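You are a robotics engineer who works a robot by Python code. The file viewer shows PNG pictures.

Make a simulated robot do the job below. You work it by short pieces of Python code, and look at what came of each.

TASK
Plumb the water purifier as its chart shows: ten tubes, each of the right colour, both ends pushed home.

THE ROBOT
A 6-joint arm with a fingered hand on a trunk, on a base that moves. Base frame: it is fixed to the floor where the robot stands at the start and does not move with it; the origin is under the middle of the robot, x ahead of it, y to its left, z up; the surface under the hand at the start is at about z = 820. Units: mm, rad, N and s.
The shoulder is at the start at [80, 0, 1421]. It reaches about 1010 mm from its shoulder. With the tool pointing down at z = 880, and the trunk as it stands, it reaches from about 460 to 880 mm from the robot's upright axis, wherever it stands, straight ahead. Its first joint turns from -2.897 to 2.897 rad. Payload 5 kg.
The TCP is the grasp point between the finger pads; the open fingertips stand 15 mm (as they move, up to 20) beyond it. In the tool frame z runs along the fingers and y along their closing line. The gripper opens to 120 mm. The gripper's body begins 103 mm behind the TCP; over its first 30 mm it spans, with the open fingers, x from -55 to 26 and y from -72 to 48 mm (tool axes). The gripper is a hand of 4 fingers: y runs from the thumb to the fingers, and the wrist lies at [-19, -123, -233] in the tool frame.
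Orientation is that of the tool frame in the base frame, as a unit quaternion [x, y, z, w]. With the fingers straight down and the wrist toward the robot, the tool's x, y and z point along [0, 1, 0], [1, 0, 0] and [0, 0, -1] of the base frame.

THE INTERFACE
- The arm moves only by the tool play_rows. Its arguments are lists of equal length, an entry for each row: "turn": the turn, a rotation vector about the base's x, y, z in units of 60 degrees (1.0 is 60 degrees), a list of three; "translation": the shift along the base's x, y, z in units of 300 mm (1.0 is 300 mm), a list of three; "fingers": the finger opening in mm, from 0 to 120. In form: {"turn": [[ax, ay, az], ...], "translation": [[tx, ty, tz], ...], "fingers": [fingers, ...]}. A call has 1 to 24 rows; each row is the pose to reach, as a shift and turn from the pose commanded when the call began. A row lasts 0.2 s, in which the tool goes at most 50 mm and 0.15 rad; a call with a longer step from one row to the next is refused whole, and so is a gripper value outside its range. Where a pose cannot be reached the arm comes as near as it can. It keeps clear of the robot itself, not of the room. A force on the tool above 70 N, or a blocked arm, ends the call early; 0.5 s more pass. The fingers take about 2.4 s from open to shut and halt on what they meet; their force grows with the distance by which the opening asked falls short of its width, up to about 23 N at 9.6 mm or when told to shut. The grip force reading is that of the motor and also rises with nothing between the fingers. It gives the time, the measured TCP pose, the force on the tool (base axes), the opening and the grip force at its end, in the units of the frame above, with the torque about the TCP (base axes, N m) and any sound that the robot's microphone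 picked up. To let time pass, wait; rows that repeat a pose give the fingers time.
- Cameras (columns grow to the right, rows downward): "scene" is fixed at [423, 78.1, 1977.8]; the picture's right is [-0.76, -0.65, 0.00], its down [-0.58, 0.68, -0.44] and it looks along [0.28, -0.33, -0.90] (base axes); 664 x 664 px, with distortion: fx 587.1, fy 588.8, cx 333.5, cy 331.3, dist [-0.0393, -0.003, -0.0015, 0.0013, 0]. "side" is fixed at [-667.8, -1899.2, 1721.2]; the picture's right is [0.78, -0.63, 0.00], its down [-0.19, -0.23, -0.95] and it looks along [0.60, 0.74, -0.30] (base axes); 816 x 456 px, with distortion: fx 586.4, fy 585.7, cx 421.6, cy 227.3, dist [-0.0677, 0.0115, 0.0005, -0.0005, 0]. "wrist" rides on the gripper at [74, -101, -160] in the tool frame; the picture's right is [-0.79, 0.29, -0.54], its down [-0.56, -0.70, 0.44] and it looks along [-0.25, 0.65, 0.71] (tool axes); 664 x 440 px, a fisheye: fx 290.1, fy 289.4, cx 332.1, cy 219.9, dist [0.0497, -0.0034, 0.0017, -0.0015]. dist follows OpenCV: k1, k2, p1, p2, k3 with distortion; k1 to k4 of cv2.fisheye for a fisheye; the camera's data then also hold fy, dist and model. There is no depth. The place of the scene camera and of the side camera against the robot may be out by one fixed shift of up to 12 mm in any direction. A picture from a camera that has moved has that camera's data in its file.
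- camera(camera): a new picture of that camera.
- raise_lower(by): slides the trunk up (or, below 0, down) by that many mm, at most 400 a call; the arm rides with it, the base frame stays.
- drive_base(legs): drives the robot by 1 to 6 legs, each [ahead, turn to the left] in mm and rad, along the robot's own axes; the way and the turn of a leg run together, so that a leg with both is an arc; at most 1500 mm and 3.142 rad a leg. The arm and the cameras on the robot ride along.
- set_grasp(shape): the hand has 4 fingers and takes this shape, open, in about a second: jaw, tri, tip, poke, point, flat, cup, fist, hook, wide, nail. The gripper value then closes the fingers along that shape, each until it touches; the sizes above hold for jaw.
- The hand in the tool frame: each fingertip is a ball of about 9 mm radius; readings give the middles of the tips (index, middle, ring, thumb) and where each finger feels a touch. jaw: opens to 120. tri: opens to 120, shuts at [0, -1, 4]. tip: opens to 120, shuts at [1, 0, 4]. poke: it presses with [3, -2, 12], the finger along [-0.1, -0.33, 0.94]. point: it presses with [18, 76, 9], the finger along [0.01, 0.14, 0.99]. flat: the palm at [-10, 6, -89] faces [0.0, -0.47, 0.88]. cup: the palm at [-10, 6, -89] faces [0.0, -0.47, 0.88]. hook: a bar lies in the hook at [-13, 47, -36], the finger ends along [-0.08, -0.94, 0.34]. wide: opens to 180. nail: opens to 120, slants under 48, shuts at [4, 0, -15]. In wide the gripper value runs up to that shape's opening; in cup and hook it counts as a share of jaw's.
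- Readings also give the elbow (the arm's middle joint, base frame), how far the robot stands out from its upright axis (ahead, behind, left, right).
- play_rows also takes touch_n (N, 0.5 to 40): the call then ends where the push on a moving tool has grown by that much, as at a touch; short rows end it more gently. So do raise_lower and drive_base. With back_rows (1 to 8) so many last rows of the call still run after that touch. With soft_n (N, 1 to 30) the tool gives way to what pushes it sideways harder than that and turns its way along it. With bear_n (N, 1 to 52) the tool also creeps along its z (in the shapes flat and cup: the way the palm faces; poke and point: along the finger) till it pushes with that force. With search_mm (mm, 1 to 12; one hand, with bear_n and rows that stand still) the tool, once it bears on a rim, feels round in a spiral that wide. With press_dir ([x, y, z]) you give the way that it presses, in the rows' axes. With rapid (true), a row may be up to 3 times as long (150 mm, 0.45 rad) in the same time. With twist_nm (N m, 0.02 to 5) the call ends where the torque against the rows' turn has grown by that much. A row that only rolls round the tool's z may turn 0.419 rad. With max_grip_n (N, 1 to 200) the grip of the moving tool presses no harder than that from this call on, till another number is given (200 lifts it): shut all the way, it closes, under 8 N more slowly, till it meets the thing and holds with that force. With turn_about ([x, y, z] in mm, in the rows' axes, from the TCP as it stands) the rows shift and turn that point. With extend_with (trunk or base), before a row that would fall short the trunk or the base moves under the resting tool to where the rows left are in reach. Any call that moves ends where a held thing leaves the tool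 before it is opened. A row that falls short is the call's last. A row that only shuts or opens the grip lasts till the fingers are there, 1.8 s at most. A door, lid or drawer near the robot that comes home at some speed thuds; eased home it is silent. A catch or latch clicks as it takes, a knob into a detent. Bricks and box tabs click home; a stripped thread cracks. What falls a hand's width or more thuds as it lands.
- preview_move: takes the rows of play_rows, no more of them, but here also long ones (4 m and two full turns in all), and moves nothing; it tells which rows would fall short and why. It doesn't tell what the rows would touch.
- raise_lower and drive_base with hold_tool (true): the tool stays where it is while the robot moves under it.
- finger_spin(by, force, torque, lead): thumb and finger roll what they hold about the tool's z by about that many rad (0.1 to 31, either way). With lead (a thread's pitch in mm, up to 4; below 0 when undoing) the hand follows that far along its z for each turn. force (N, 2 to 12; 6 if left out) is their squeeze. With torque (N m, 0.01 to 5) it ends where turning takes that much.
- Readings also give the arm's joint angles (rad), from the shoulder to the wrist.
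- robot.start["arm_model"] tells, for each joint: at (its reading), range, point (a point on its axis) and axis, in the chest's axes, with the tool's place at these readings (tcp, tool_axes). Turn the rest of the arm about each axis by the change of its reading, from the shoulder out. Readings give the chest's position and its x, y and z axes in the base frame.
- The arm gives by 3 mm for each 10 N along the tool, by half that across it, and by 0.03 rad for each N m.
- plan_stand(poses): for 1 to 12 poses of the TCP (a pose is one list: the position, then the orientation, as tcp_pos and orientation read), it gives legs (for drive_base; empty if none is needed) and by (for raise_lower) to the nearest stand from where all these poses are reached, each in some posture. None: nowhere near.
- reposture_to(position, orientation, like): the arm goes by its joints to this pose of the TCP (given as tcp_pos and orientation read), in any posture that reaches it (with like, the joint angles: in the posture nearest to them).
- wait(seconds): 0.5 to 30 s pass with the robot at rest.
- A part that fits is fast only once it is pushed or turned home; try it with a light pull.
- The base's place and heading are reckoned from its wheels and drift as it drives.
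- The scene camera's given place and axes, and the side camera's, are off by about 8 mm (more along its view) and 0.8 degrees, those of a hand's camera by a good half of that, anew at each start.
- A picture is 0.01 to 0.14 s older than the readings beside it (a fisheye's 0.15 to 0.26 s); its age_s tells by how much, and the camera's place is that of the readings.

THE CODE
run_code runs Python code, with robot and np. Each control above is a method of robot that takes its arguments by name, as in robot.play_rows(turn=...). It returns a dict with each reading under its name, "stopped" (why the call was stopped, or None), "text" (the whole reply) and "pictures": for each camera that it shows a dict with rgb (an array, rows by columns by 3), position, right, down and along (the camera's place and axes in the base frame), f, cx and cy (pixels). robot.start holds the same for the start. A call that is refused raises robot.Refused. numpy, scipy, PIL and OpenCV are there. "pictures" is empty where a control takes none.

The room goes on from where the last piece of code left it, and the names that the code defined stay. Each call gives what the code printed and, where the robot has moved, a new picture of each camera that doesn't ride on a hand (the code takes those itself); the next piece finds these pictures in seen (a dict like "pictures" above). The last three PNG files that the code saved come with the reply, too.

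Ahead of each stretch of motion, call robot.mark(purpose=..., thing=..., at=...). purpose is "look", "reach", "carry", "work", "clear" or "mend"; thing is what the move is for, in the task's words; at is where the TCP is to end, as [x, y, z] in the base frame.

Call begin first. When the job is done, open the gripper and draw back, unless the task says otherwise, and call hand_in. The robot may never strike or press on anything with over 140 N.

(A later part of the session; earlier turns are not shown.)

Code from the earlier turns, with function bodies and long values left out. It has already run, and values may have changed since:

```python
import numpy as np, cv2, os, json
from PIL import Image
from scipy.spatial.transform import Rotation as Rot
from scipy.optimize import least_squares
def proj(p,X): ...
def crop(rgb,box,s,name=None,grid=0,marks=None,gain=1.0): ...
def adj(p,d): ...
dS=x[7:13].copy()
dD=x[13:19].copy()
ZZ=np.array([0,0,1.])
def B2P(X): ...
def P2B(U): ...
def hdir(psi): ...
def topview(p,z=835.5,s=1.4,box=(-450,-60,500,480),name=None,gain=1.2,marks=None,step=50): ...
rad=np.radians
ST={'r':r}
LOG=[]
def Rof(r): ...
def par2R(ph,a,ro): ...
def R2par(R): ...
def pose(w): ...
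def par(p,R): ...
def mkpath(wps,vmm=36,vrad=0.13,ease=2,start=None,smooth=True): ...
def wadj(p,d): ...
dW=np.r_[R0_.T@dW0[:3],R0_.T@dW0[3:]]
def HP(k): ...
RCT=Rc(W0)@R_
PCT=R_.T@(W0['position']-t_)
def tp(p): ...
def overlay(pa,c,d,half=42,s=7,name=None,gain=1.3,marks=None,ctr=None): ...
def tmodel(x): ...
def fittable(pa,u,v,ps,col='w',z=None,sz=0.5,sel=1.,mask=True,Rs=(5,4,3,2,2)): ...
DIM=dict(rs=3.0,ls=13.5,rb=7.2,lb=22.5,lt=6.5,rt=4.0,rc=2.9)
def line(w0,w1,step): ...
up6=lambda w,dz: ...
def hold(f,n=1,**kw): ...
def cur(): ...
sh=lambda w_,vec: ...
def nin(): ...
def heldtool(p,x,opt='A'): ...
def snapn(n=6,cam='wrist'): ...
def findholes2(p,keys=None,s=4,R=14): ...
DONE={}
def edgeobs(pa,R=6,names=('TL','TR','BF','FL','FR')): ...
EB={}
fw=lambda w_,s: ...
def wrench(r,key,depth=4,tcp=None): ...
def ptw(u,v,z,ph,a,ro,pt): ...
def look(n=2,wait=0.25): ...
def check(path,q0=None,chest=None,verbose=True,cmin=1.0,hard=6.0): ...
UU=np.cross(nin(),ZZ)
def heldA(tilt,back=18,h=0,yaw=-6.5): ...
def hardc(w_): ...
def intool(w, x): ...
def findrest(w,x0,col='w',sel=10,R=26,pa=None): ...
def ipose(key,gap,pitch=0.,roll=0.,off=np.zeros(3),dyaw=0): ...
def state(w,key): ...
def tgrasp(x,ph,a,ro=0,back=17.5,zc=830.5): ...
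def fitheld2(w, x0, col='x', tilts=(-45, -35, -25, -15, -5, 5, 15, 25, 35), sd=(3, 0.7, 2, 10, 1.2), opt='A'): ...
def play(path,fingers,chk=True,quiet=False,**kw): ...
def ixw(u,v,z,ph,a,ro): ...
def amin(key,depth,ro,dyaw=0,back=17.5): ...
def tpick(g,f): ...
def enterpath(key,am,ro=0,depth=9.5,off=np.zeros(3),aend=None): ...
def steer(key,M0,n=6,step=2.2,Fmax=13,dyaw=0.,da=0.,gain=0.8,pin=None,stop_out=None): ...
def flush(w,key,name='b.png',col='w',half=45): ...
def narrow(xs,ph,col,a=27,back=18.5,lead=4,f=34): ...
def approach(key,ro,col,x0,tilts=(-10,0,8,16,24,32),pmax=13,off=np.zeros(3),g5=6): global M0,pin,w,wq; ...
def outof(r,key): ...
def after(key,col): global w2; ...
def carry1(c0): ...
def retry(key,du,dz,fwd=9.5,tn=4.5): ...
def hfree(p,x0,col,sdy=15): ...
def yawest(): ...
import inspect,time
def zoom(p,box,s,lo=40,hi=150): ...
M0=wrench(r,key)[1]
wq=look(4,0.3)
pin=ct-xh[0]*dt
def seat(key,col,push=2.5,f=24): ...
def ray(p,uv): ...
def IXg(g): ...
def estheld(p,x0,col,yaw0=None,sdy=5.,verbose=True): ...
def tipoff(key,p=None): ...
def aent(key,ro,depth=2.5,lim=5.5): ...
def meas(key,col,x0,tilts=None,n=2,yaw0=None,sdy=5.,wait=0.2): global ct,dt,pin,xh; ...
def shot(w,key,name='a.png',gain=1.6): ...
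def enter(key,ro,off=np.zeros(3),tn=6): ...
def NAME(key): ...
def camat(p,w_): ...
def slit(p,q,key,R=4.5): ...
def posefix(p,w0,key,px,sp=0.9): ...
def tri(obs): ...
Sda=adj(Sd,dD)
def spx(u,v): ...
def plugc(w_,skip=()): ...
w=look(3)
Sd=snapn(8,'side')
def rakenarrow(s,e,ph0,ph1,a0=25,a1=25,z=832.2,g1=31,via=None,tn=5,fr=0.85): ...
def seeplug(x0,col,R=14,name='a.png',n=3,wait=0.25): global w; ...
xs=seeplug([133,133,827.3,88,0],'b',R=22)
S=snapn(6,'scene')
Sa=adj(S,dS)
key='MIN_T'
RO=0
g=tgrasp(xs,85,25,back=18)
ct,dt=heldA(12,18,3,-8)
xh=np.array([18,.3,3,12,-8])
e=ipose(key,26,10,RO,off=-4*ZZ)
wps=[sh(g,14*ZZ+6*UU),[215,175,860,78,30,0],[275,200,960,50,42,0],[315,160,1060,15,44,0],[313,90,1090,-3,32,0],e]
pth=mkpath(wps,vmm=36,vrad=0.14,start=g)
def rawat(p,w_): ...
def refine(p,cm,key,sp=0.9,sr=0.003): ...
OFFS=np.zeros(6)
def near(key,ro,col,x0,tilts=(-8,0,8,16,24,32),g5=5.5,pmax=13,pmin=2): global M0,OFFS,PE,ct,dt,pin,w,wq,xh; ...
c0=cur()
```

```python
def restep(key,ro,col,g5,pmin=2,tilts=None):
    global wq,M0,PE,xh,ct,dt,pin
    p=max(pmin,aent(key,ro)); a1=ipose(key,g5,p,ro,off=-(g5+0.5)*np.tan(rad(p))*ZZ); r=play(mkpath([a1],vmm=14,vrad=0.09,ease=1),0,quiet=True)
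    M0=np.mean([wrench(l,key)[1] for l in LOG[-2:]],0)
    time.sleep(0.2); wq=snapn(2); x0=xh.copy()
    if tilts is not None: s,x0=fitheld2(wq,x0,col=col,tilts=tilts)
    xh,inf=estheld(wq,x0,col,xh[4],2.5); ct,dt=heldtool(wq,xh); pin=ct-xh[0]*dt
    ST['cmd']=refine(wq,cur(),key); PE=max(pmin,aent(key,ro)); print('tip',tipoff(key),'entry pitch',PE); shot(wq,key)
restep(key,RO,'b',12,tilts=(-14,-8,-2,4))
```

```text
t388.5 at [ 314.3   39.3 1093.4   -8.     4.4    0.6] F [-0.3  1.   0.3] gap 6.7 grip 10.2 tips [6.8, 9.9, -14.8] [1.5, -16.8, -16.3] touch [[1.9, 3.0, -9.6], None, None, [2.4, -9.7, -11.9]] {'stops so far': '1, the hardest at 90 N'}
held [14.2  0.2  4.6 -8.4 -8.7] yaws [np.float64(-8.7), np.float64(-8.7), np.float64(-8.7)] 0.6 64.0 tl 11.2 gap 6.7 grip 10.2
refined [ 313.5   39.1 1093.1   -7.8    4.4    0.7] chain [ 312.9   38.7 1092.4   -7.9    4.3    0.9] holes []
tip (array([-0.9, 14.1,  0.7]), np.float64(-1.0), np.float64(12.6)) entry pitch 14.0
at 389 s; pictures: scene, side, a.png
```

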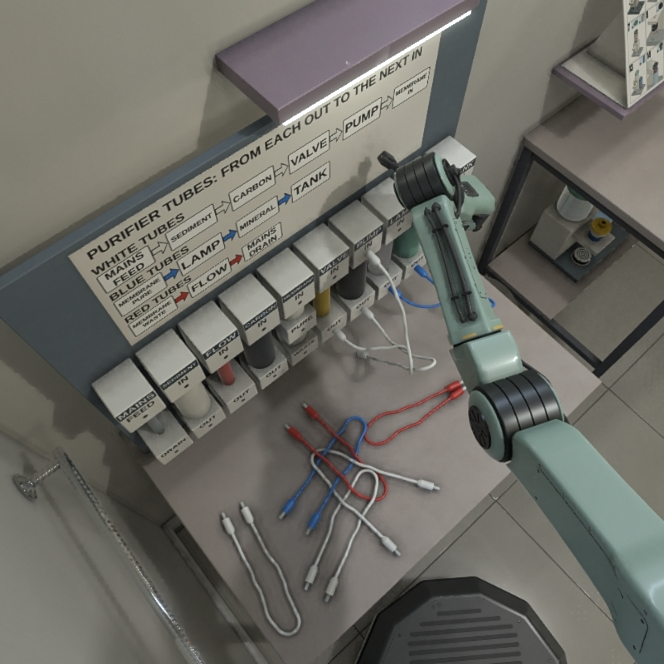

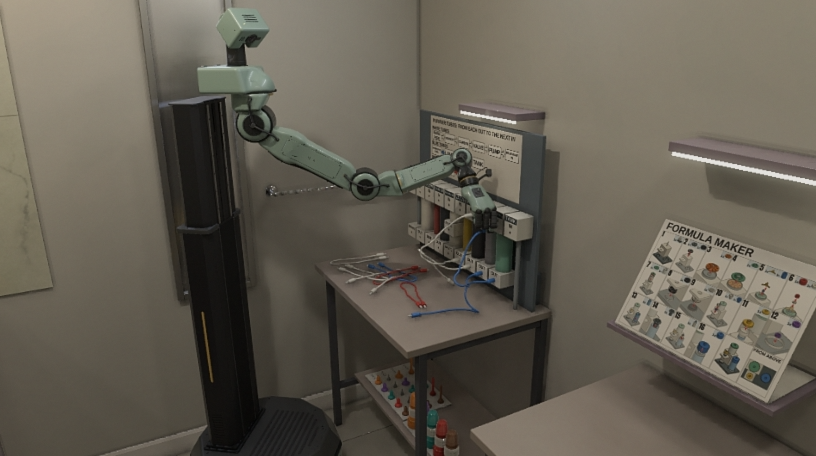

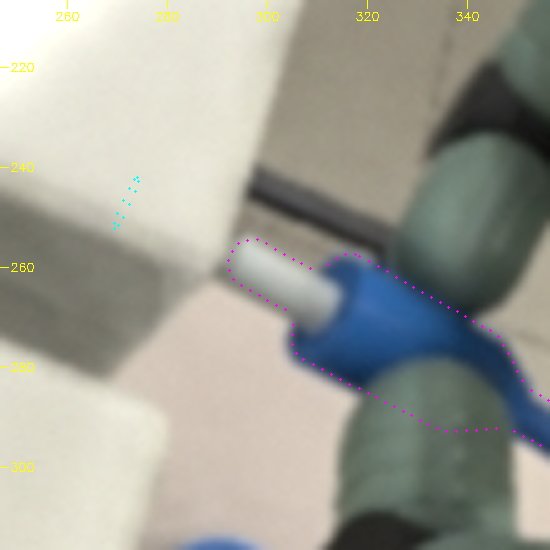

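```python
def enterpath(key,am,ro=0,depth=9.5,off=np.zeros(3),aend=None,dyaw=0):
    p=max(0,am-xh[3]); tp_=np.tan(rad(p)); pin=ct-xh[0]*dt; L=xh[0]+DIM['ls']; ty=np.tan(rad(dyaw))
    a1=ipose(key,2.5,p,ro,off=off-3.5*tp_*ZZ+3.5*ty*UU,dyaw=dyaw); a2=ipose(key,-2.5,p,ro,off=off+1.5*tp_*ZZ-1.5*ty*UU,dyaw=dyaw)
    ae=max(a2[4],amin(key,depth,ro,back=xh[0])) if aend is None else aend
    a3=ptw(*B2P(HP(key)+off+(depth-L)*nin()-0.5*UU),a2[3]-1-dyaw*0.5,ae,a2[5],pin)
    mid=(a2+a3)/2; mid[2]=a3[2]-0.15*(a3[2]-a2[2]); mid[4]=a2[4]+0.75*(a3[4]-a2[4])
    return a1,np.r_[line(a1,a2,1.25),line(a2,mid,1.3),line(mid,a3,1.3)]
def enter(key,ro,off=np.zeros(3),tn=6,dyaw=0,aend=None,dry=False,lim=2.5):
    a1,pth=enterpath(key,xh[3]+PE,ro,off=off,dyaw=dyaw,aend=aend); pth=np.r_[line(cur(),a1,3),pth]
    hc=[round(float(hardc(x)),1) for x in pth]
    if dry or min(hc)<lim: print(hc,pth[[0,-1]].round(1)); raise RuntimeError('clearance')
    robot.mark(purpose='work',thing=NAME(key),at=P2B(pth[-1][:3]).tolist())
    r=play(pth,0,touch_n=tn,chk=False); F,M=wrench(r,key); o=outof(r,key); print('F',F,'M',M-M0,'out',o,'depth',round(xh[0]+13.8-o,1)); return xh[0]+13.8-o
PE=12.5
d=enter(key,RO,dyaw=2,aend=12); after(key,'b')
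```

```text
t392.8 at [ 314.5   17.  1095.6   -7.9   10.6    1.8] F [-0.7  2.1 -2.3] gap 5.7 grip 23.1 tips [6.8, 9.9, -14.8] [0.6, -16.4, -17.8] touch [[1.9, 2.6, -8.7], None, None, [2.2, -10.4, -11.3]] STOP stopped in row 17: the force on the tool changed by as much as was asked; the commanded pose now lies on the r {'stops so far': '1, the hardest at 90 N'}
F [-2.1  0.7 -2.3] M [-40.  -17.   37.5] out 22.7 depth 5.3
true [ 313.6   18.9 1095.5   -7.6   10.8    2. ] cmd [ 314.5   17.  1095.6   -7.9   10.6    1.8] holes 0
pinch-hole (right,out,up) [-0.4 24.7  2.3] tipline 13.3
at 393 s; pictures: scene, side, b.png
```

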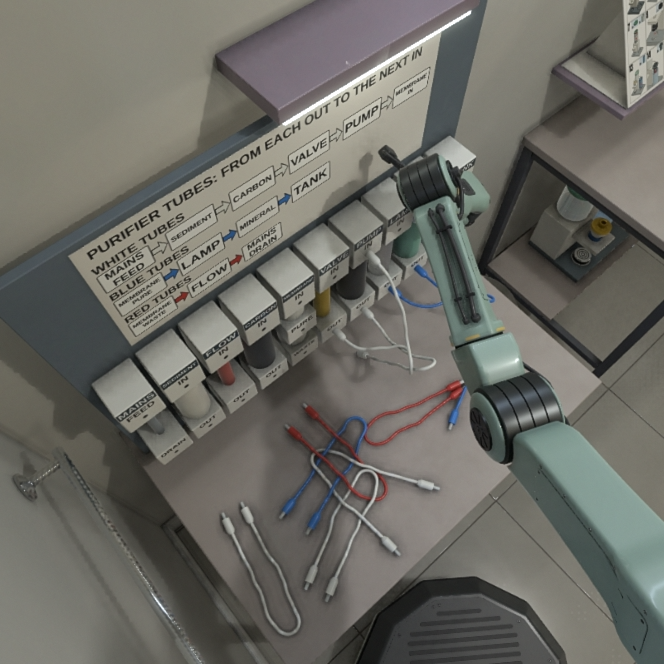

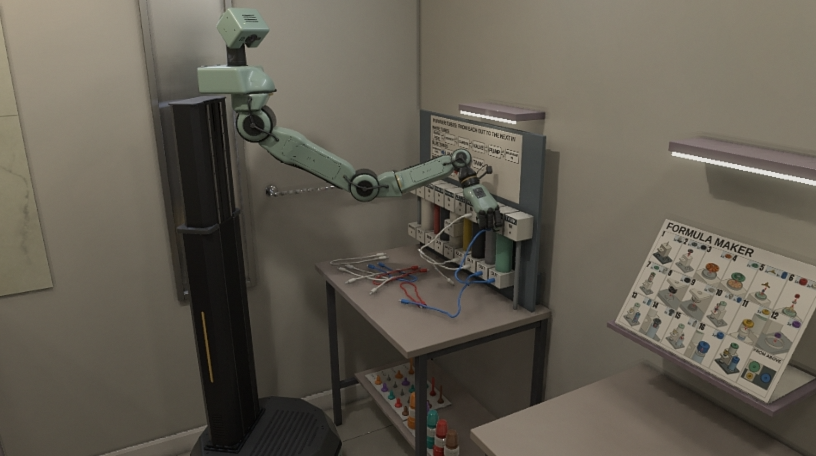

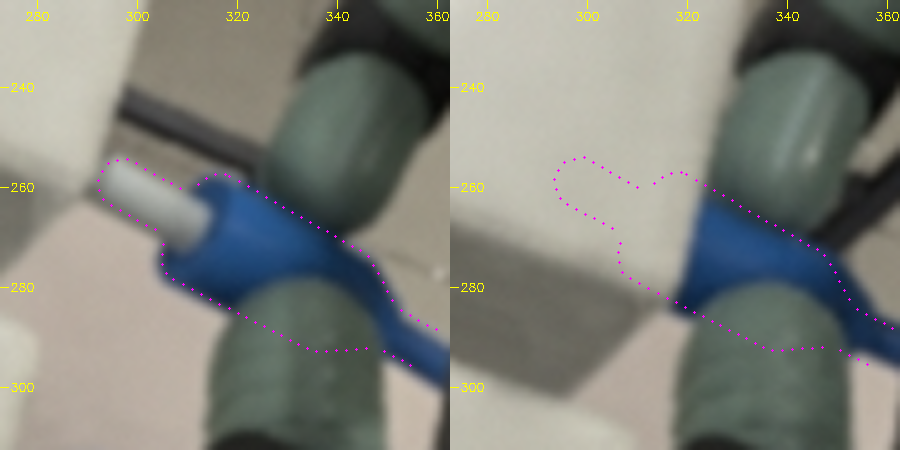

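```python
r=steer(key,M0,n=7,step=2.4,Fmax=17,da=4,pin=pin,stop_out=13.5)
```

```text
t393.6 du 0.5 dz -0.2 s 2.4 -> F [-5.2  2.6 -3.3] M [-20.   29.    9.5] out 24.8 gap 4.5 grip 23.4 tl 13 
t394.1 du 0.1 dz 0.4 s 2.4 -> F [-7.7  2.2 -3.7] M [-18.  -53.  -18.5] out 24.0 gap 4.4 grip 23.0 tl 13 
t394.7 du -0.2 dz -0.7 s 2.4 -> F [-10.9   1.9  -1.9] M [13.  47.  20.5] out 22.2 gap 4.5 grip 23.3 tl 13 
t395.3 du 0.3 dz 0.6 s 2.4 -> F [-13.3   1.9  -3. ] M [  4.   11.  -32.5] out 20.5 gap 4.3 grip 22.7 tl 14 
t395.6 du -0.4 dz 0.1 s 1.8 -> F [-15.    3.   -2.7] M [  1.   51.  -66.5] out 19.6 gap 4.3 grip 23.2 tl 15 
t396.3 du -0.8 dz 0.7 s 1.0 -> F [-15.7   1.8  -1.2] M [ 13.   56.  -12.5] out 18.3 gap 4.7 grip 22.7 tl 13 
t396.8 du -0.2 dz 0.7 s 0.7 -> F [-14.    2.4  -1.6] M [-10.   59.  -25.5] out 18.5 gap 4.7 grip 22.8 tl 11
at 397 s; pictures: scene, side
```

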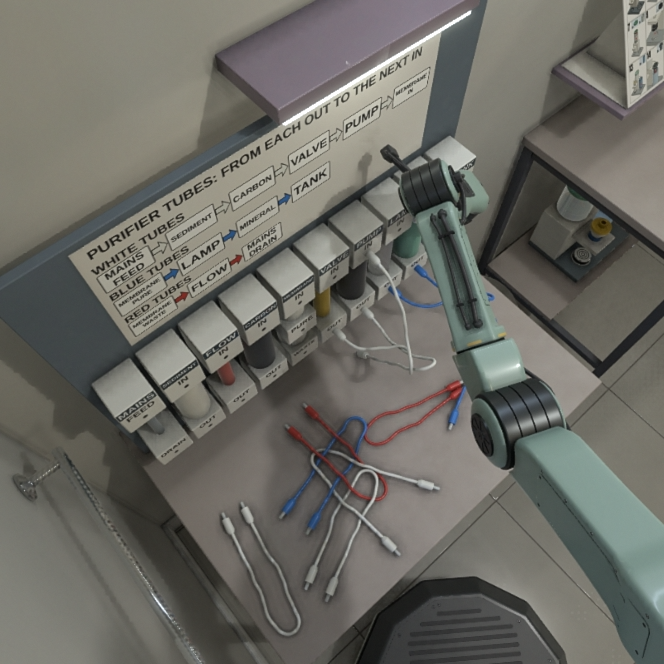

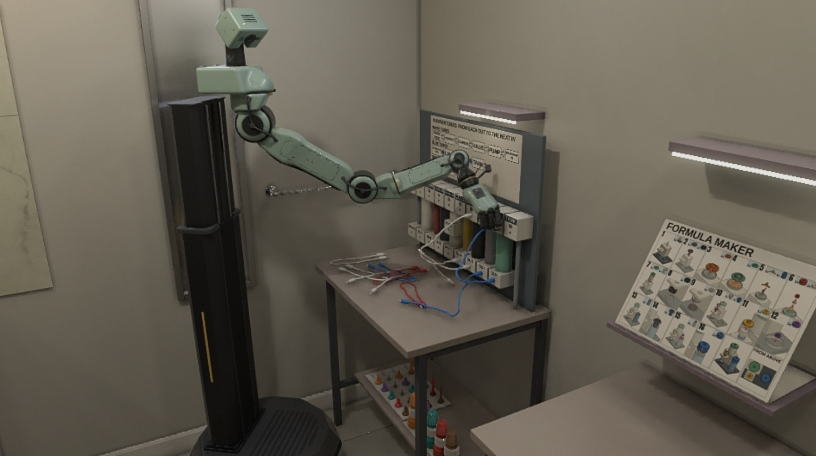

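```python
w=look(3,0); state(w,key); print(cur().round(1),hardc(w['true']),w['r']['fingertips'],w['r']['touch'])
flush(w,key,col='b',half=50);
```

```text
true [ 314.2    9.8 1097.9   -8.2   14.9    1.9] cmd [ 313.9    3.1 1097.1   -7.9   14.6    1.8] holes 0
pinch-hole (right,out,up) [-0.  17.7  4.3] tipline 11.4
[ 313.9    3.1 1097.1   -7.9   14.6    1.8] 21.89409611904256 [[5.2, 9.4, -15.9], [-11.5, -2.0, -70.6], [-32.3, -5.0, -76.8], [0.1, -15.8, -16.5]] [[2.5, 3.4, -12.5], None, None, [3.6, -10.8, -9.9]]
MIN_T shoulder stands out by 4.1 [-0.5  4.1 -0.2 -1.   0.4] 0.43 24.0
at 397 s; pictures: b.png
```

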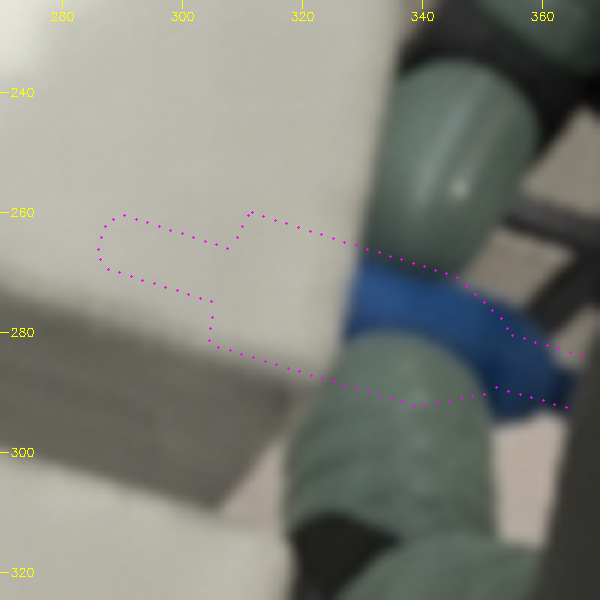

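```python
r=steer(key,M0,n=4,step=2.4,Fmax=20,pin=pin,stop_out=12.5)
if r.get('heard'): r=seat(key,'b')
```

```text
t397.9 du -0.3 dz 0.8 s 2.4 -> F [-11.5   1.7  -3. ] M [ 18.  -13.   62.5] out 13.8 gap 4.7 grip 23.1 tl 9 
t398.5 du 0.8 dz -0.2 s 2.4 -> F [-10.8   3.   -0.4] M [-10.   42.   65.5] out 12.9 gap 4.7 grip 23.4 tl 9 snap
t398.9 at [ 314.3    5.2 1098.9   -8.5   14.7    1.8] F [-2.7 14.2 -1.6] gap 4.7 grip 23.2 tips [4.7, 9.1, -14.9] [0.8, -16.3, -15.7] touch [[3.1, 3.3, -11.1], None, None, [5.4, -11.1, -9.1]] {'stops so far': '1, the hardest at 90 N'}
t399.5 at [ 313.9    5.8 1099.    -7.9   14.9    1.8] F [ 0.5 -1.8 -1.7] gap 4.7 grip 22.6 tips [6.0, 8.6, -14.9] [2.8, -16.5, -16.6] touch [[3.0, 3.1, -10.4], None, None, [6.4, -10.4, -9.3]] {'stops so far': '1, the hardest at 90 N'}
t401.0 at [ 315.     7.6 1099.2   -8.3   15.     1.8] F [-0.5  0.6 -0.8] gap 25.5 grip 0.1 tips [4.7, 21.4, -14.4] [3.3, -21.7, -17.3] {'stops so far': '1, the hardest at 90 N'}
t401.3 at [ 315.     7.6 1099.2   -8.3   15.     1.8] F [ 0.2 -0.2  0.3] mean [-0.1 -0.4  0.3] gap 25.1 grip 0.0 tips [4.7, 21.4, -14.4] [3.3, -21.7, -17.3] {'stops so far': '1, the hardest at 90 N'}
MIN_T pushed -14.2 pulled 1.8 out at pull 11.9
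at 401 s; pictures: scene, side
```

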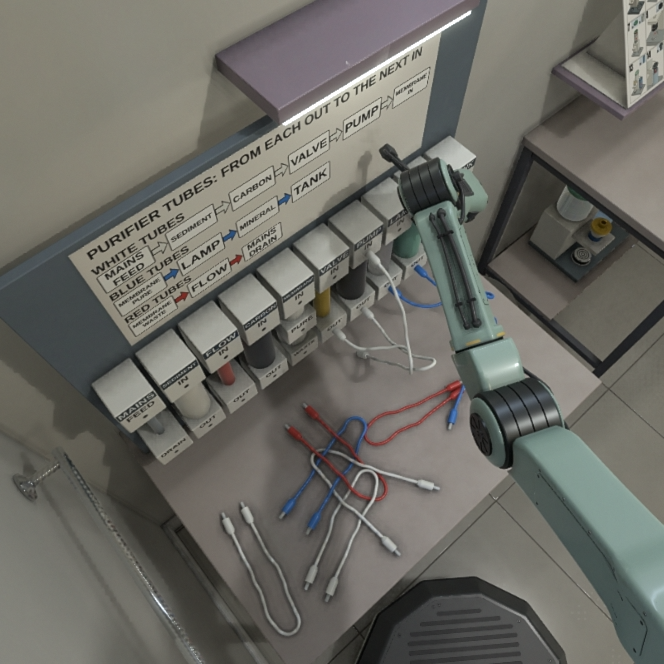

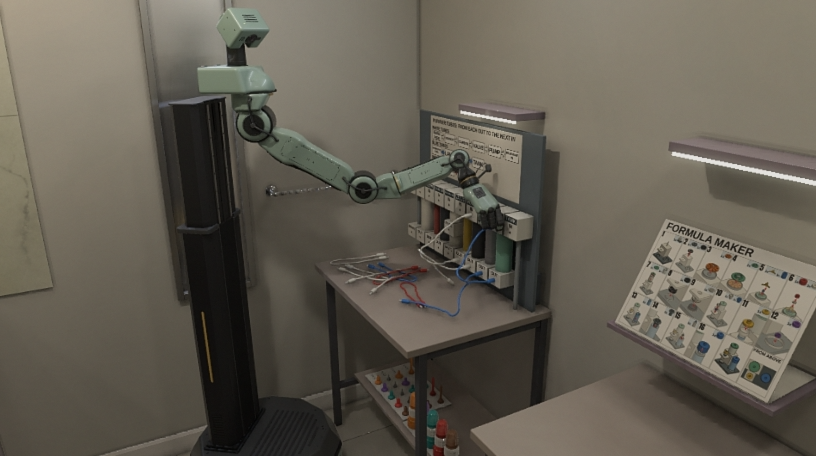

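```python
def seat(key,col,push=2.5,f=24):
    c0=cur(); F=wrench(ST['r'],key)[0]; lat=0.25*(F[1]*np.cross(ZZ,nin())+F[2]*ZZ); c0=sh(c0,lat)
    push=min(push,max(0.8,(16+F[0])*0.55))
    r=play([fw(c0,push)],0,chk=False); F=wrench(r,key)[0][0]
    b=push+F*0.62-4.0   # unloaded place, then about 5 N of pull
    r=play([fw(c0,(push+b)/2),fw(c0,b)],0,chk=False); Fp=wrench(r,key)[0][0]; o=outof(r,key)
    r=play([fw(c0,b+0.5*max(Fp,0))],f,chk=False)
    if r['finger_gap']<f-4: r=hold(f,1)
    DONE[key]=col; print(key,'pushed',F,'pulled',Fp,'out at pull',o); return r
def views(box=(-400,-60,460,440),s=1.5,side=(330,190,530,340),ss=6,n=8):
    global S,Sa,Sd,Sda
    S=snapn(n,'scene'); Sa=adj(S,dS); topview(Sa,z=828,s=s,box=box,name='b.png')
    if side is not None: Sd=snapn(n,'side'); Sda=adj(Sd,dD); Image.fromarray(crop(Sd['rgb'],side,ss,gain=1.5)).save('c.png')
views((60,-40,460,360),2.5,(385,215,525,335),8)
x,inf=fittable(Sa,170,280,115,col='b',mask=False); print(x,inf['rms'],inf['W'])
```

```text
[159.66 268.77 827.3  120.05   0.01] 0.73 28.0
at 401 s; pictures: b.png, c.png
```

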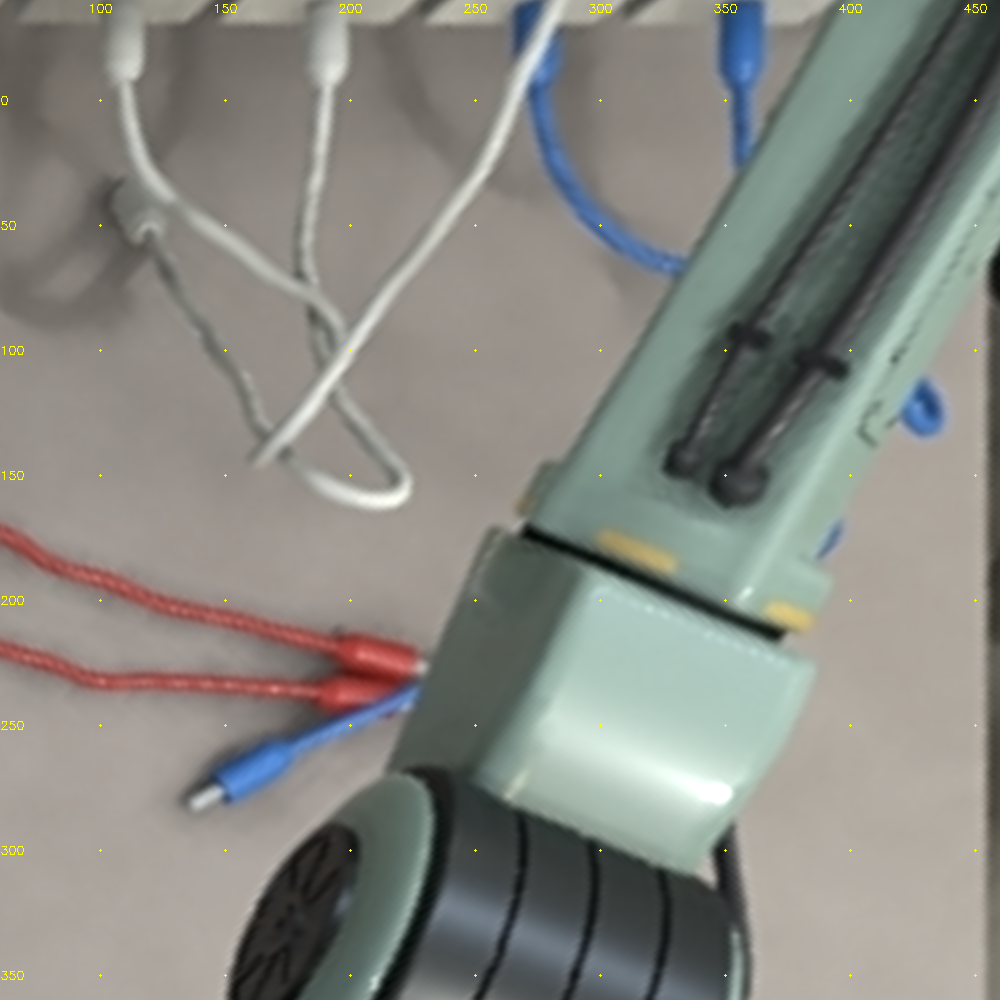

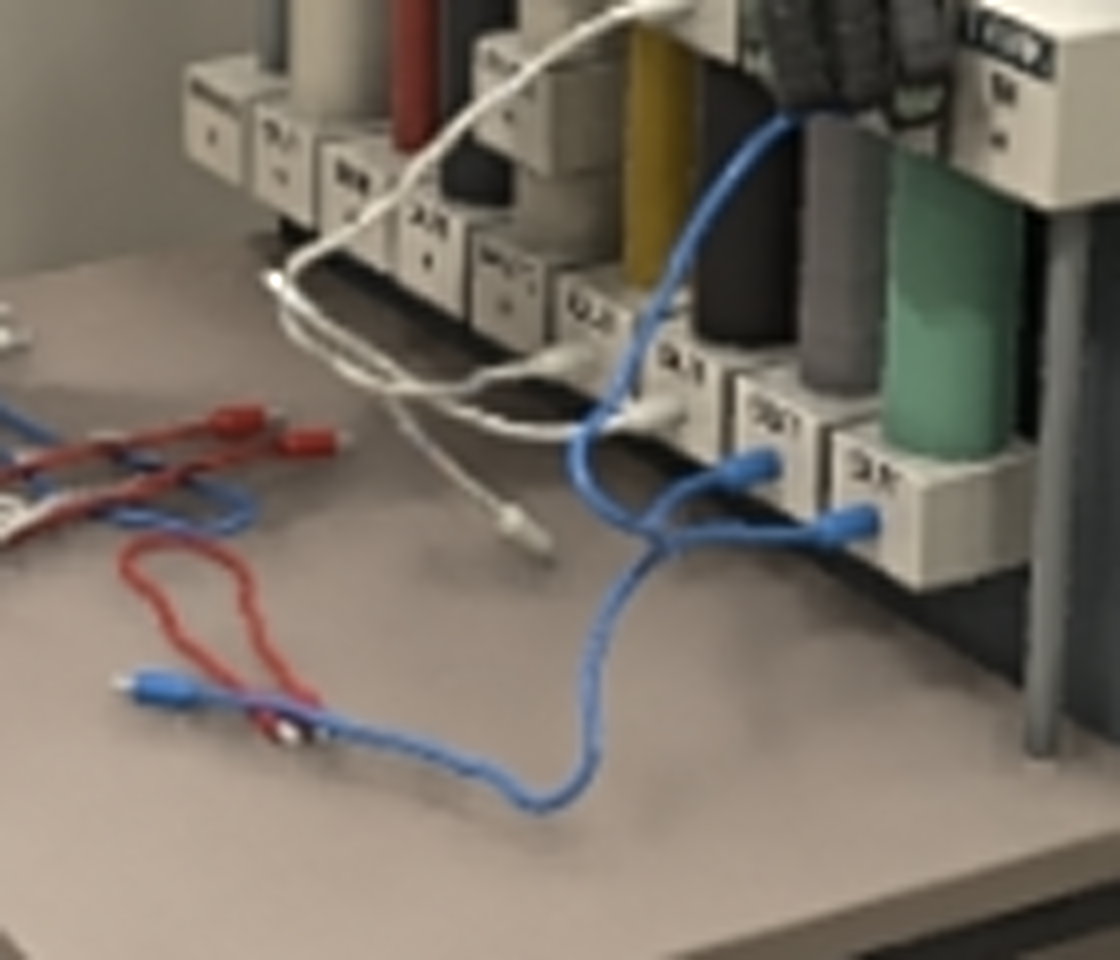

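```python
xs,inf=fittable(Sa,150,276,118,col='b',mask=False,sel=4,sz=2); print(xs,inf['rms'],inf['W'])
def leave(up=30,out=10):
    c0=cur(); R=par2R(*c0[3:]); return sh(c0,-up*R[:,2]-out*nin())
g=tgrasp([xs[0]-2,xs[1],827.3,xs[3],0],110,13,back=19); e=up6(g,22)
pth=mkpath([leave(),[315,130,1160,5,20,0],[290,300,1110,55,18,0],[195,320,930,105,13,0],e],vmm=42,vrad=0.14); check(pth); print(len(pth)); print(pth.round(0)[::2])
robot.mark(purpose='reach',thing='blue tube, second end for TANK IN',at=P2B(g[:3]).tolist())
r=play(pth,np.interp(np.arange(len(pth)),[0,6,12],[25,25,32]),quiet=True)
xs=seeplug(xs,'b',R=14); views((60,-40,460,360),2.5,None)
```

```text
[150.25 274.41 827.32 121.04  -0.08] 0.28 32.0
rows 20 ik True margin (0.22, 4, 12) hard (26.3, 7, 'front', 0) fingers (9.0, 14, 'front', 0) dq 0.23 q_end [ 0.95  0.26  1.35  0.67 -1.52 -1.08]
20
[[ 314.   14. 1108.   -8.   15.    2.]
 [ 314.   73. 1142.   -2.   17.    1.]
 [ 311.  149. 1149.   12.   19.    0.]
 [ 304.  207. 1137.   28.   19.    0.]
 [ 293.  255. 1117.   43.   18.    0.]
 [ 276.  288. 1084.   59.   17.    0.]
 [ 252.  307. 1039.   75.   16.    0.]
 [ 222.  311.  979.   90.   15.    0.]
 [ 190.  297.  906.  103.   13.    0.]
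 [ 168.  270.  848.  109.   13.    0.]]
t405.8 at [165.8 264.  837.9 109.8  13.3   0.2] F [-0.3  0.6 -0.2] gap 32.4 grip 0.1 tips [3.7, 25.3, -15.7] [2.8, -26.1, -17.2] {'stops so far': '1, the hardest at 90 N'}
true [165.6 263.8 837.6 109.9  13.4  -0.1] cmd [164.3 263.3 836.2 110.   13.    0. ] holes 1
tips [array([157. , 240.1, 853.8]), array([175.6, 288. , 855. ])]
plug [147.5 274.4 827.4 123.3  -1.4] score 24.8 0.77 85.0
in tool (back,y,h,tilt,yaw) [ 21.2   2.4  26.   14.8 -13.3]
at 406 s; pictures: scene, side, a.png, b.png
```

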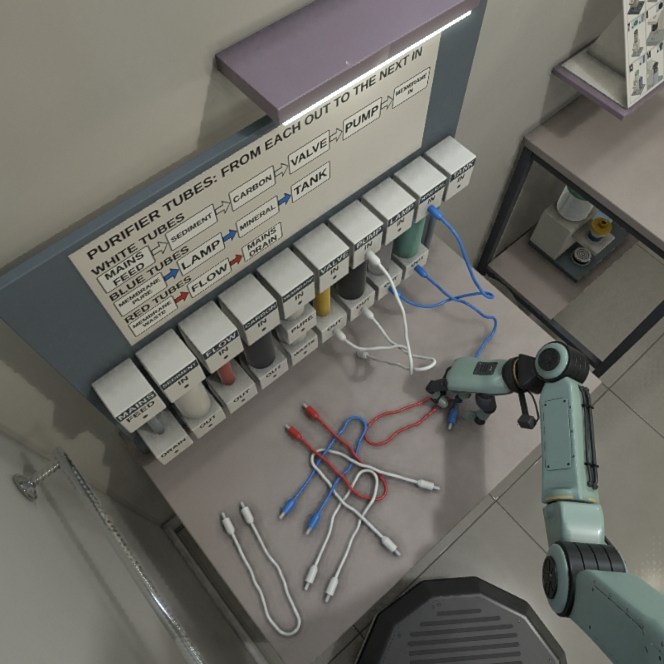

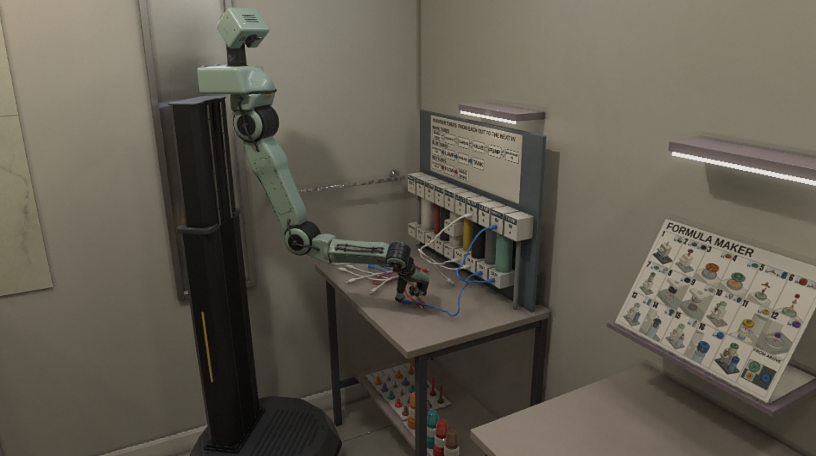

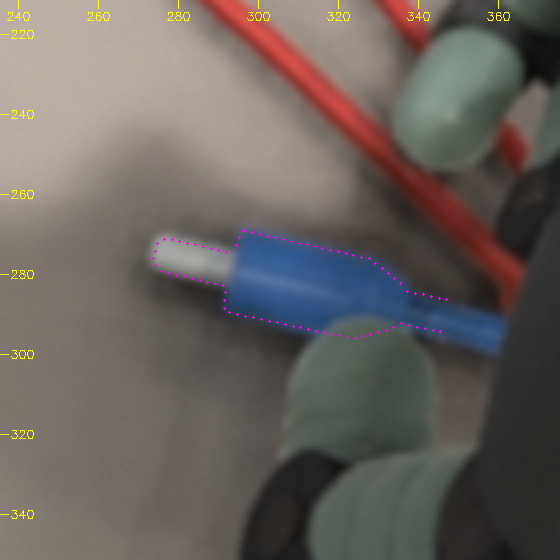

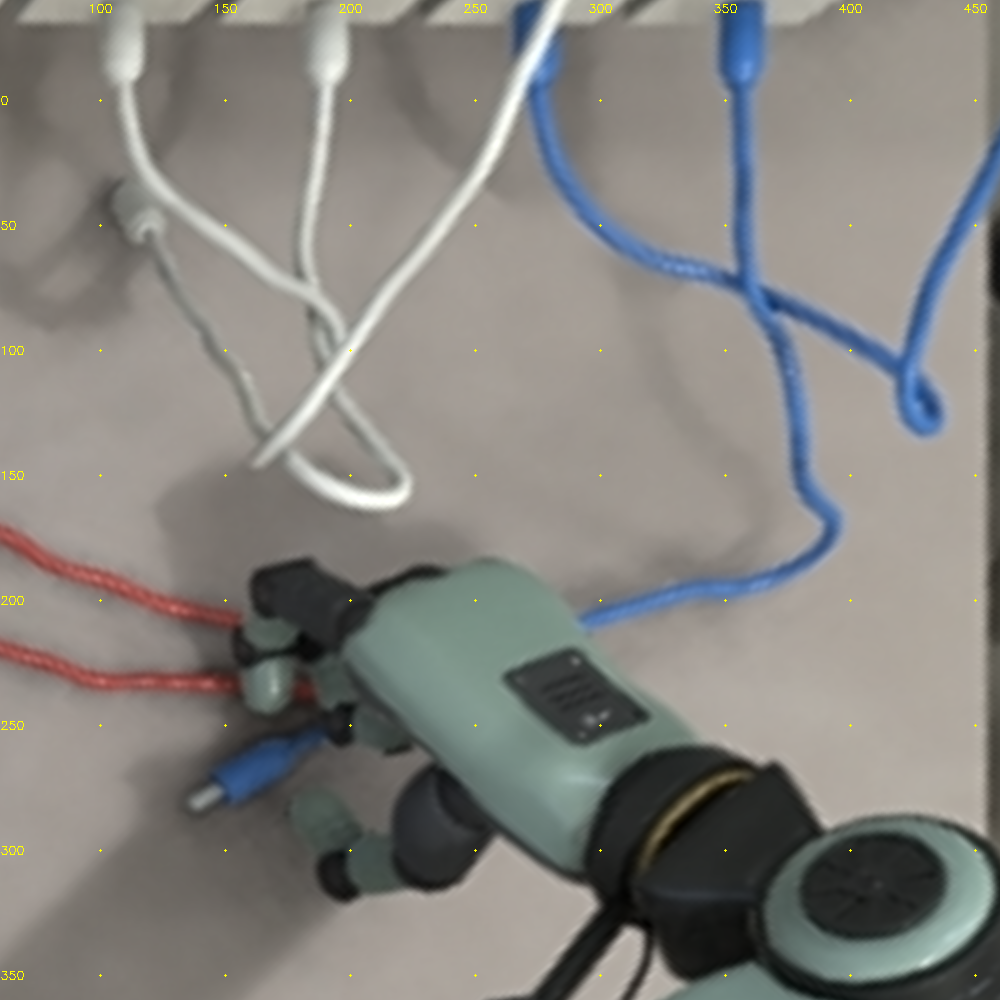

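```python
key='TANK_T'; RO=0
g=sh(tgrasp(xs,114,13,back=19.5),3*hdir(rad(114+90)))
ct,dt=heldA(3,17,3.5,-8); xh=np.array([17,.3,3.5,3,-8]); e=ipose(key,38,10,RO,off=-6*ZZ); print(e.round(0))
wps=[sh(g,16*ZZ+4*UU),[225,285,880,100,26,0],[320,290,980,60,40,0],[385,220,1075,15,40,0],[392,120,1095,-4,22,0],e]
check(mkpath(wps,vmm=36,vrad=0.14,start=g))
r=tpick(g,32)
wps[0]=sh(cur(),16*ZZ+4*UU)
robot.mark(purpose='carry',thing='blue tube, second end to TANK IN',at=P2B(e[:3]).tolist())
r=play(mkpath(wps,vmm=36,vrad=0.14),0,quiet=True)
near(key,RO,'b',[17,.3,3,3,-8],g5=12,tilts=(-16,-8,0,8,16),pmax=16)
```

```text
[ 390.   63. 1086.   -8.   13.    1.]
rows 21 ik True margin (0.35, 4, 4) hard (63.6, 11, 'table', 0) fingers (10.6, 14, 'table', 0) dq 0.21 q_end [ 0.67  0.85  1.08 -0.49 -1.48  1.18]
t406.8 at [164.3 266.4 818.3 113.9  12.8  -0.2] F [-0.3 -0.2 -0.1] gap 32.4 grip 0.1 tips [3.7, 25.3, -15.7] [2.8, -26.1, -17.2] {'stops so far': '1, the hardest at 90 N'}
t408.9 at [163.7 265.  815.  113.8  12.8  -0.4] F [-0.3  1.   2.2] gap 26.0 grip 0.1 tips [4.0, 21.9, -14.4] [2.7, -23.3, -15.9] STOP stopped in row 6: the force on the tool changed by as much as was asked; the commanded pose now lies on the ro {'stops so far': '1, the hardest at 90 N'}
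t410.6 at [163.9 264.7 815.2 113.7  12.8  -0.4] F [ 0.5 -0.2  2.5] gap 9.5 grip 23.3 tips [6.4, 11.6, -15.2] [3.0, -15.8, -16.6] touch [[5.5, 5.9, -16.4], None, None, [4.7, -7.5, -17.1]] {'stops so far': '1, the hardest at 90 N'}
t415.1 at [ 390.5   64.  1085.5   -7.9   13.     1.7] F [0.4 0.  0. ] gap 7.5 grip 23.3 tips [8.1, 12.1, -14.6] [1.0, -15.3, -17.2] touch [[6.3, 6.4, -15.1], None, None, [3.3, -7.8, -16.7]] {'stops so far': '1, the hardest at 90 N'}
true [ 390.2   63.6 1085.6   -7.6   13.3    1.6] cmd [ 390.1   62.9 1085.8   -8.    12.9    1.4] holes 0
held [ 17.5   0.4  -0.4  26.3 -10.3] yaws [np.float64(-10.3), np.float64(-10.3), np.float64(-10.3)] 0.73 75.0 tl 14.5 gap 7.5 grip 23.3
target hole not found
refined [ 390.6   63.4 1085.6   -7.7   13.1    1.6] chain [ 390.6   64.7 1084.9   -7.8   13.1    1.7] holes ['TANK_T']
tip (array([ -0.2,  38.3, -14.3]), np.float64(-3.3), np.float64(-12.5))
t418.2 at [ 389.7   33.8 1092.8  -10.4   28.3    0.5] F [-0.9 -0.1 -0.1] gap 7.4 grip 22.7 tips [8.1, 12.1, -14.6] [2.9, -14.5, -16.6] touch [[6.4, 5.8, -14.4], None, None, [4.4, -8.3, -15.9]] {'stops so far': '1, the hardest at 90 N'}
held [ 17.5  -0.1  -0.5  15.8 -10.4] yaws [np.float64(-10.4), np.float64(-10.4), np.float64(-10.4)] 0.72 73.0 tl 11.1 gap 7.4 grip 22.7
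refined [ 389.9   33.6 1091.7  -10.3   28.2    0.3] chain [ 390.1   33.5 1091.9  -10.5   28.2    0.4] holes ['TANK_T']
tip (array([-0.3, 11.9,  5.2]), np.float64(-0.4), np.float64(12.2)) entry pitch 2
at 418 s; pictures: scene, side, a.png
```

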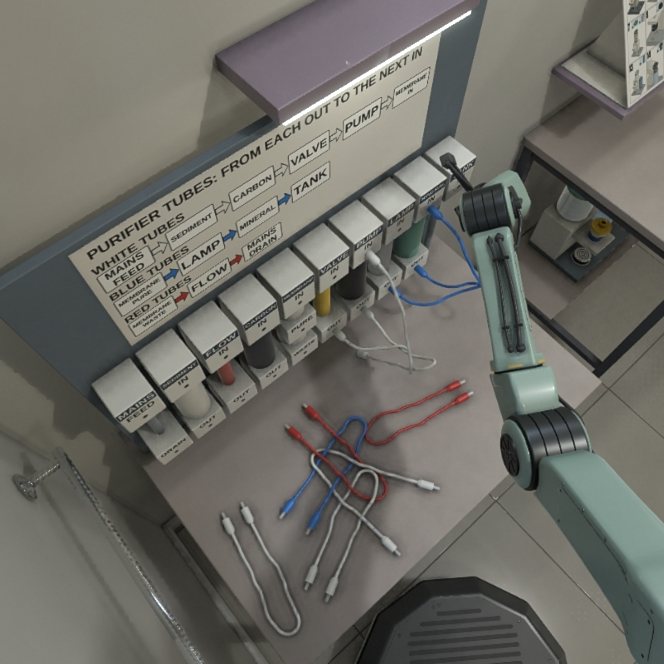

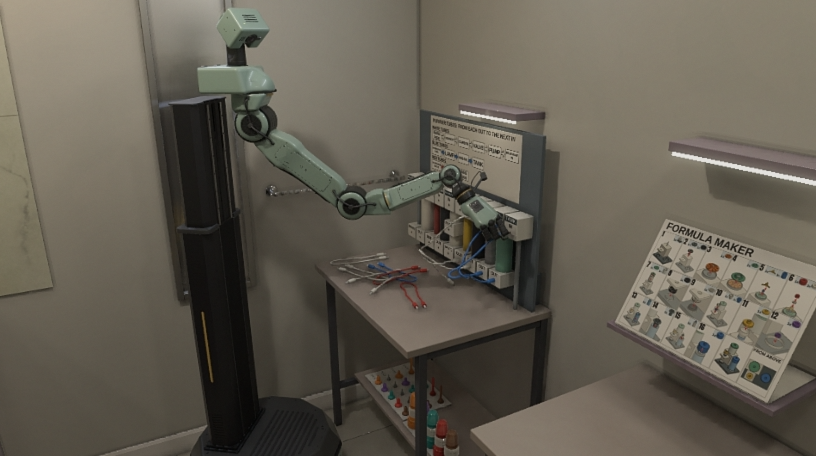

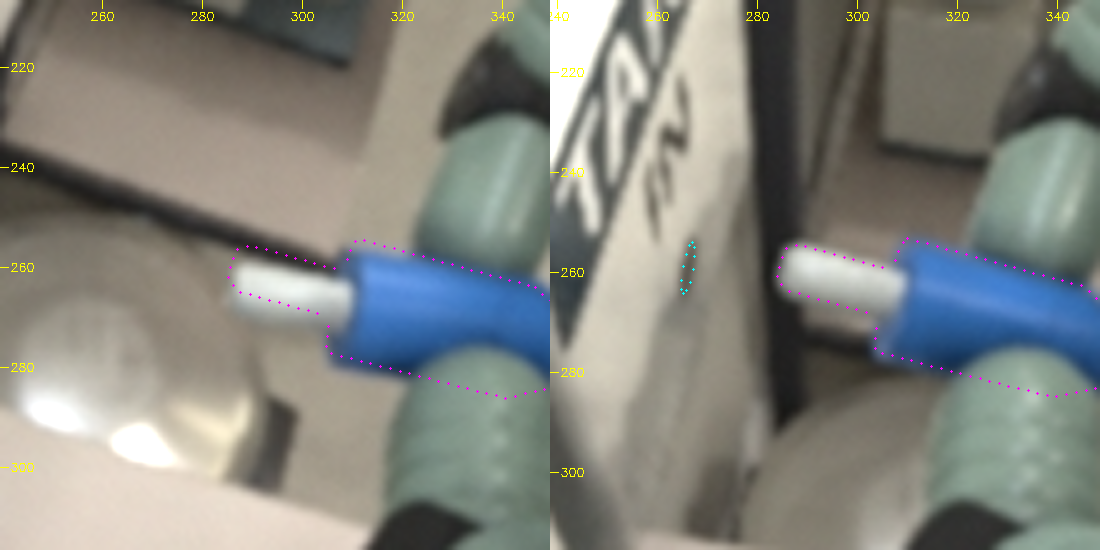

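```python
def restep(key,ro,col,g5,pmin=2,tilts=None,pic=True):
    global wq,M0,PE,xh,ct,dt,pin
    p=max(pmin,aent(key,ro)); a1=ipose(key,g5,p,ro,off=-(g5+0.5)*np.tan(rad(p))*ZZ); r=play(mkpath([a1],vmm=14,vrad=0.1,ease=1),0,quiet=True)
    M0=np.mean([wrench(l,key)[1] for l in LOG[-2:]],0)
    time.sleep(0.2); wq=snapn(2); x0=xh.copy()
    if tilts is not None: s,x0=fitheld2(wq,x0,col=col,tilts=tilts)
    xh,inf=estheld(wq,x0,col,xh[4],2.5); ct,dt=heldtool(wq,xh); pin=ct-xh[0]*dt
    ST['cmd']=refine(wq,cur(),key); to=tipoff(key); PE=max(min(to[2],9),pmin,aent(key,ro)); print('tip',to,'entry pitch',PE)
    if pic: shot(wq,key)
    return to
to=restep(key,RO,'b',6,pmin=3)
if to[2]<13: d=enter(key,RO,dyaw=0); after(key,'b')
```

```text
t421.9 at [ 388.1   32.3 1090.6  -10.9   19.     0.7] F [-0.5  0.8 -0.1] gap 7.4 grip 23.1 tips [5.1, 11.4, -15.1] [5.5, -15.9, -16.7] touch [[4.6, 6.3, -15.6], None, None, [4.3, -8.9, -15.9]] {'stops so far': '1, the hardest at 90 N'}
held [16.8  0.6  0.1 -4.7 -8.1] yaws [np.float64(-8.1), np.float64(-8.0), np.float64(-8.2)] 0.57 69.0 tl -0.8 gap 7.4 grip 23.1
refined [ 388.4   31.4 1090.6  -10.6   18.9    0.6] chain [ 389.5   31.1 1091.   -10.5   18.8    0.5] holes []
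tip (array([-0.6,  9.7,  9.5]), np.float64(1.7), np.float64(22.9)) entry pitch 9
at 422 s; pictures: scene, side, a.png
```

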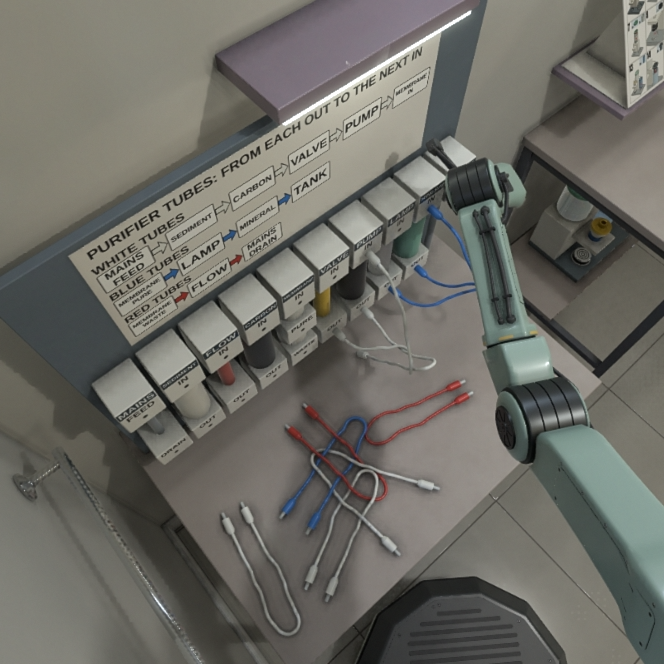

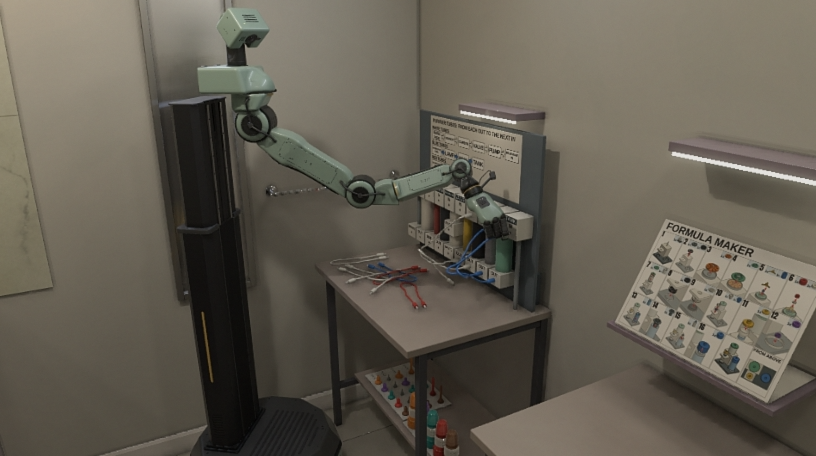

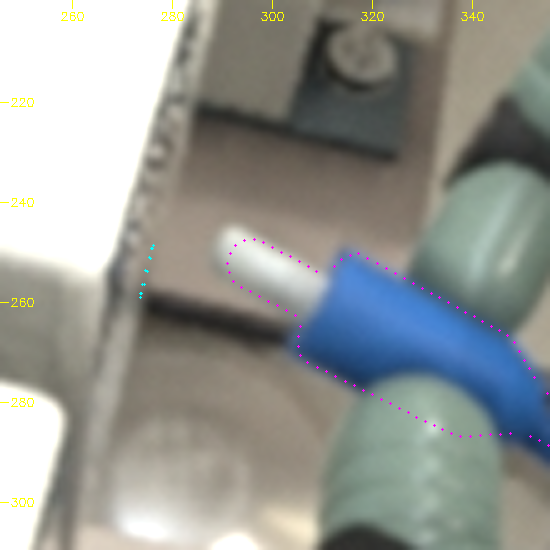

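```python
ims=[]
for i in range(2):
    wq=snapn(2); s,x0=fitheld2(wq,xh,col='b',tilts=(-40,-32,-24,-16,-8,0)); xh,inf=estheld(wq,x0,'b',-8,3); ct,dt=heldtool(wq,xh); pin=ct-xh[0]*dt
    refine(wq,cur(),key); print(tipoff(key),wq['age_s']); ims.append(shot(wq,key,None)); time.sleep(0.5)
Image.fromarray(np.hstack(ims)).save('a.png')
Sd=snapn(6,'side'); Image.fromarray(crop(Sd['rgb'],(430,195,540,300),9,gain=1.5)).save('c.png')
```

```text
held [16.9  0.6  0.  -2.8 -5.2] yaws [np.float64(-5.2), np.float64(-5.3), np.float64(-5.2)] 0.61 72.0 tl -0.8 gap 7.4 grip 23.1
refined [ 388.4   31.6 1090.   -10.6   18.9    0.7] chain [ 388.4   31.4 1090.6  -10.6   18.9    0.6] holes []
(array([1. , 9.3, 8.7]), np.float64(4.7), np.float64(21.2)) 0.173
held [16.8  0.6  0.  -3.  -5.4] yaws [np.float64(-5.4), np.float64(-5.4), np.float64(-5.4)] 0.58 72.0 tl -0.8 gap 7.4 grip 23.1
refined [ 388.4   31.6 1090.   -10.6   18.9    0.7] chain [ 388.4   31.4 1090.6  -10.6   18.9    0.6] holes []
(array([0.9, 9.4, 8.8]), np.float64(4.5), np.float64(21.4)) 0.173
at 423 s; pictures: a.png, c.png
```

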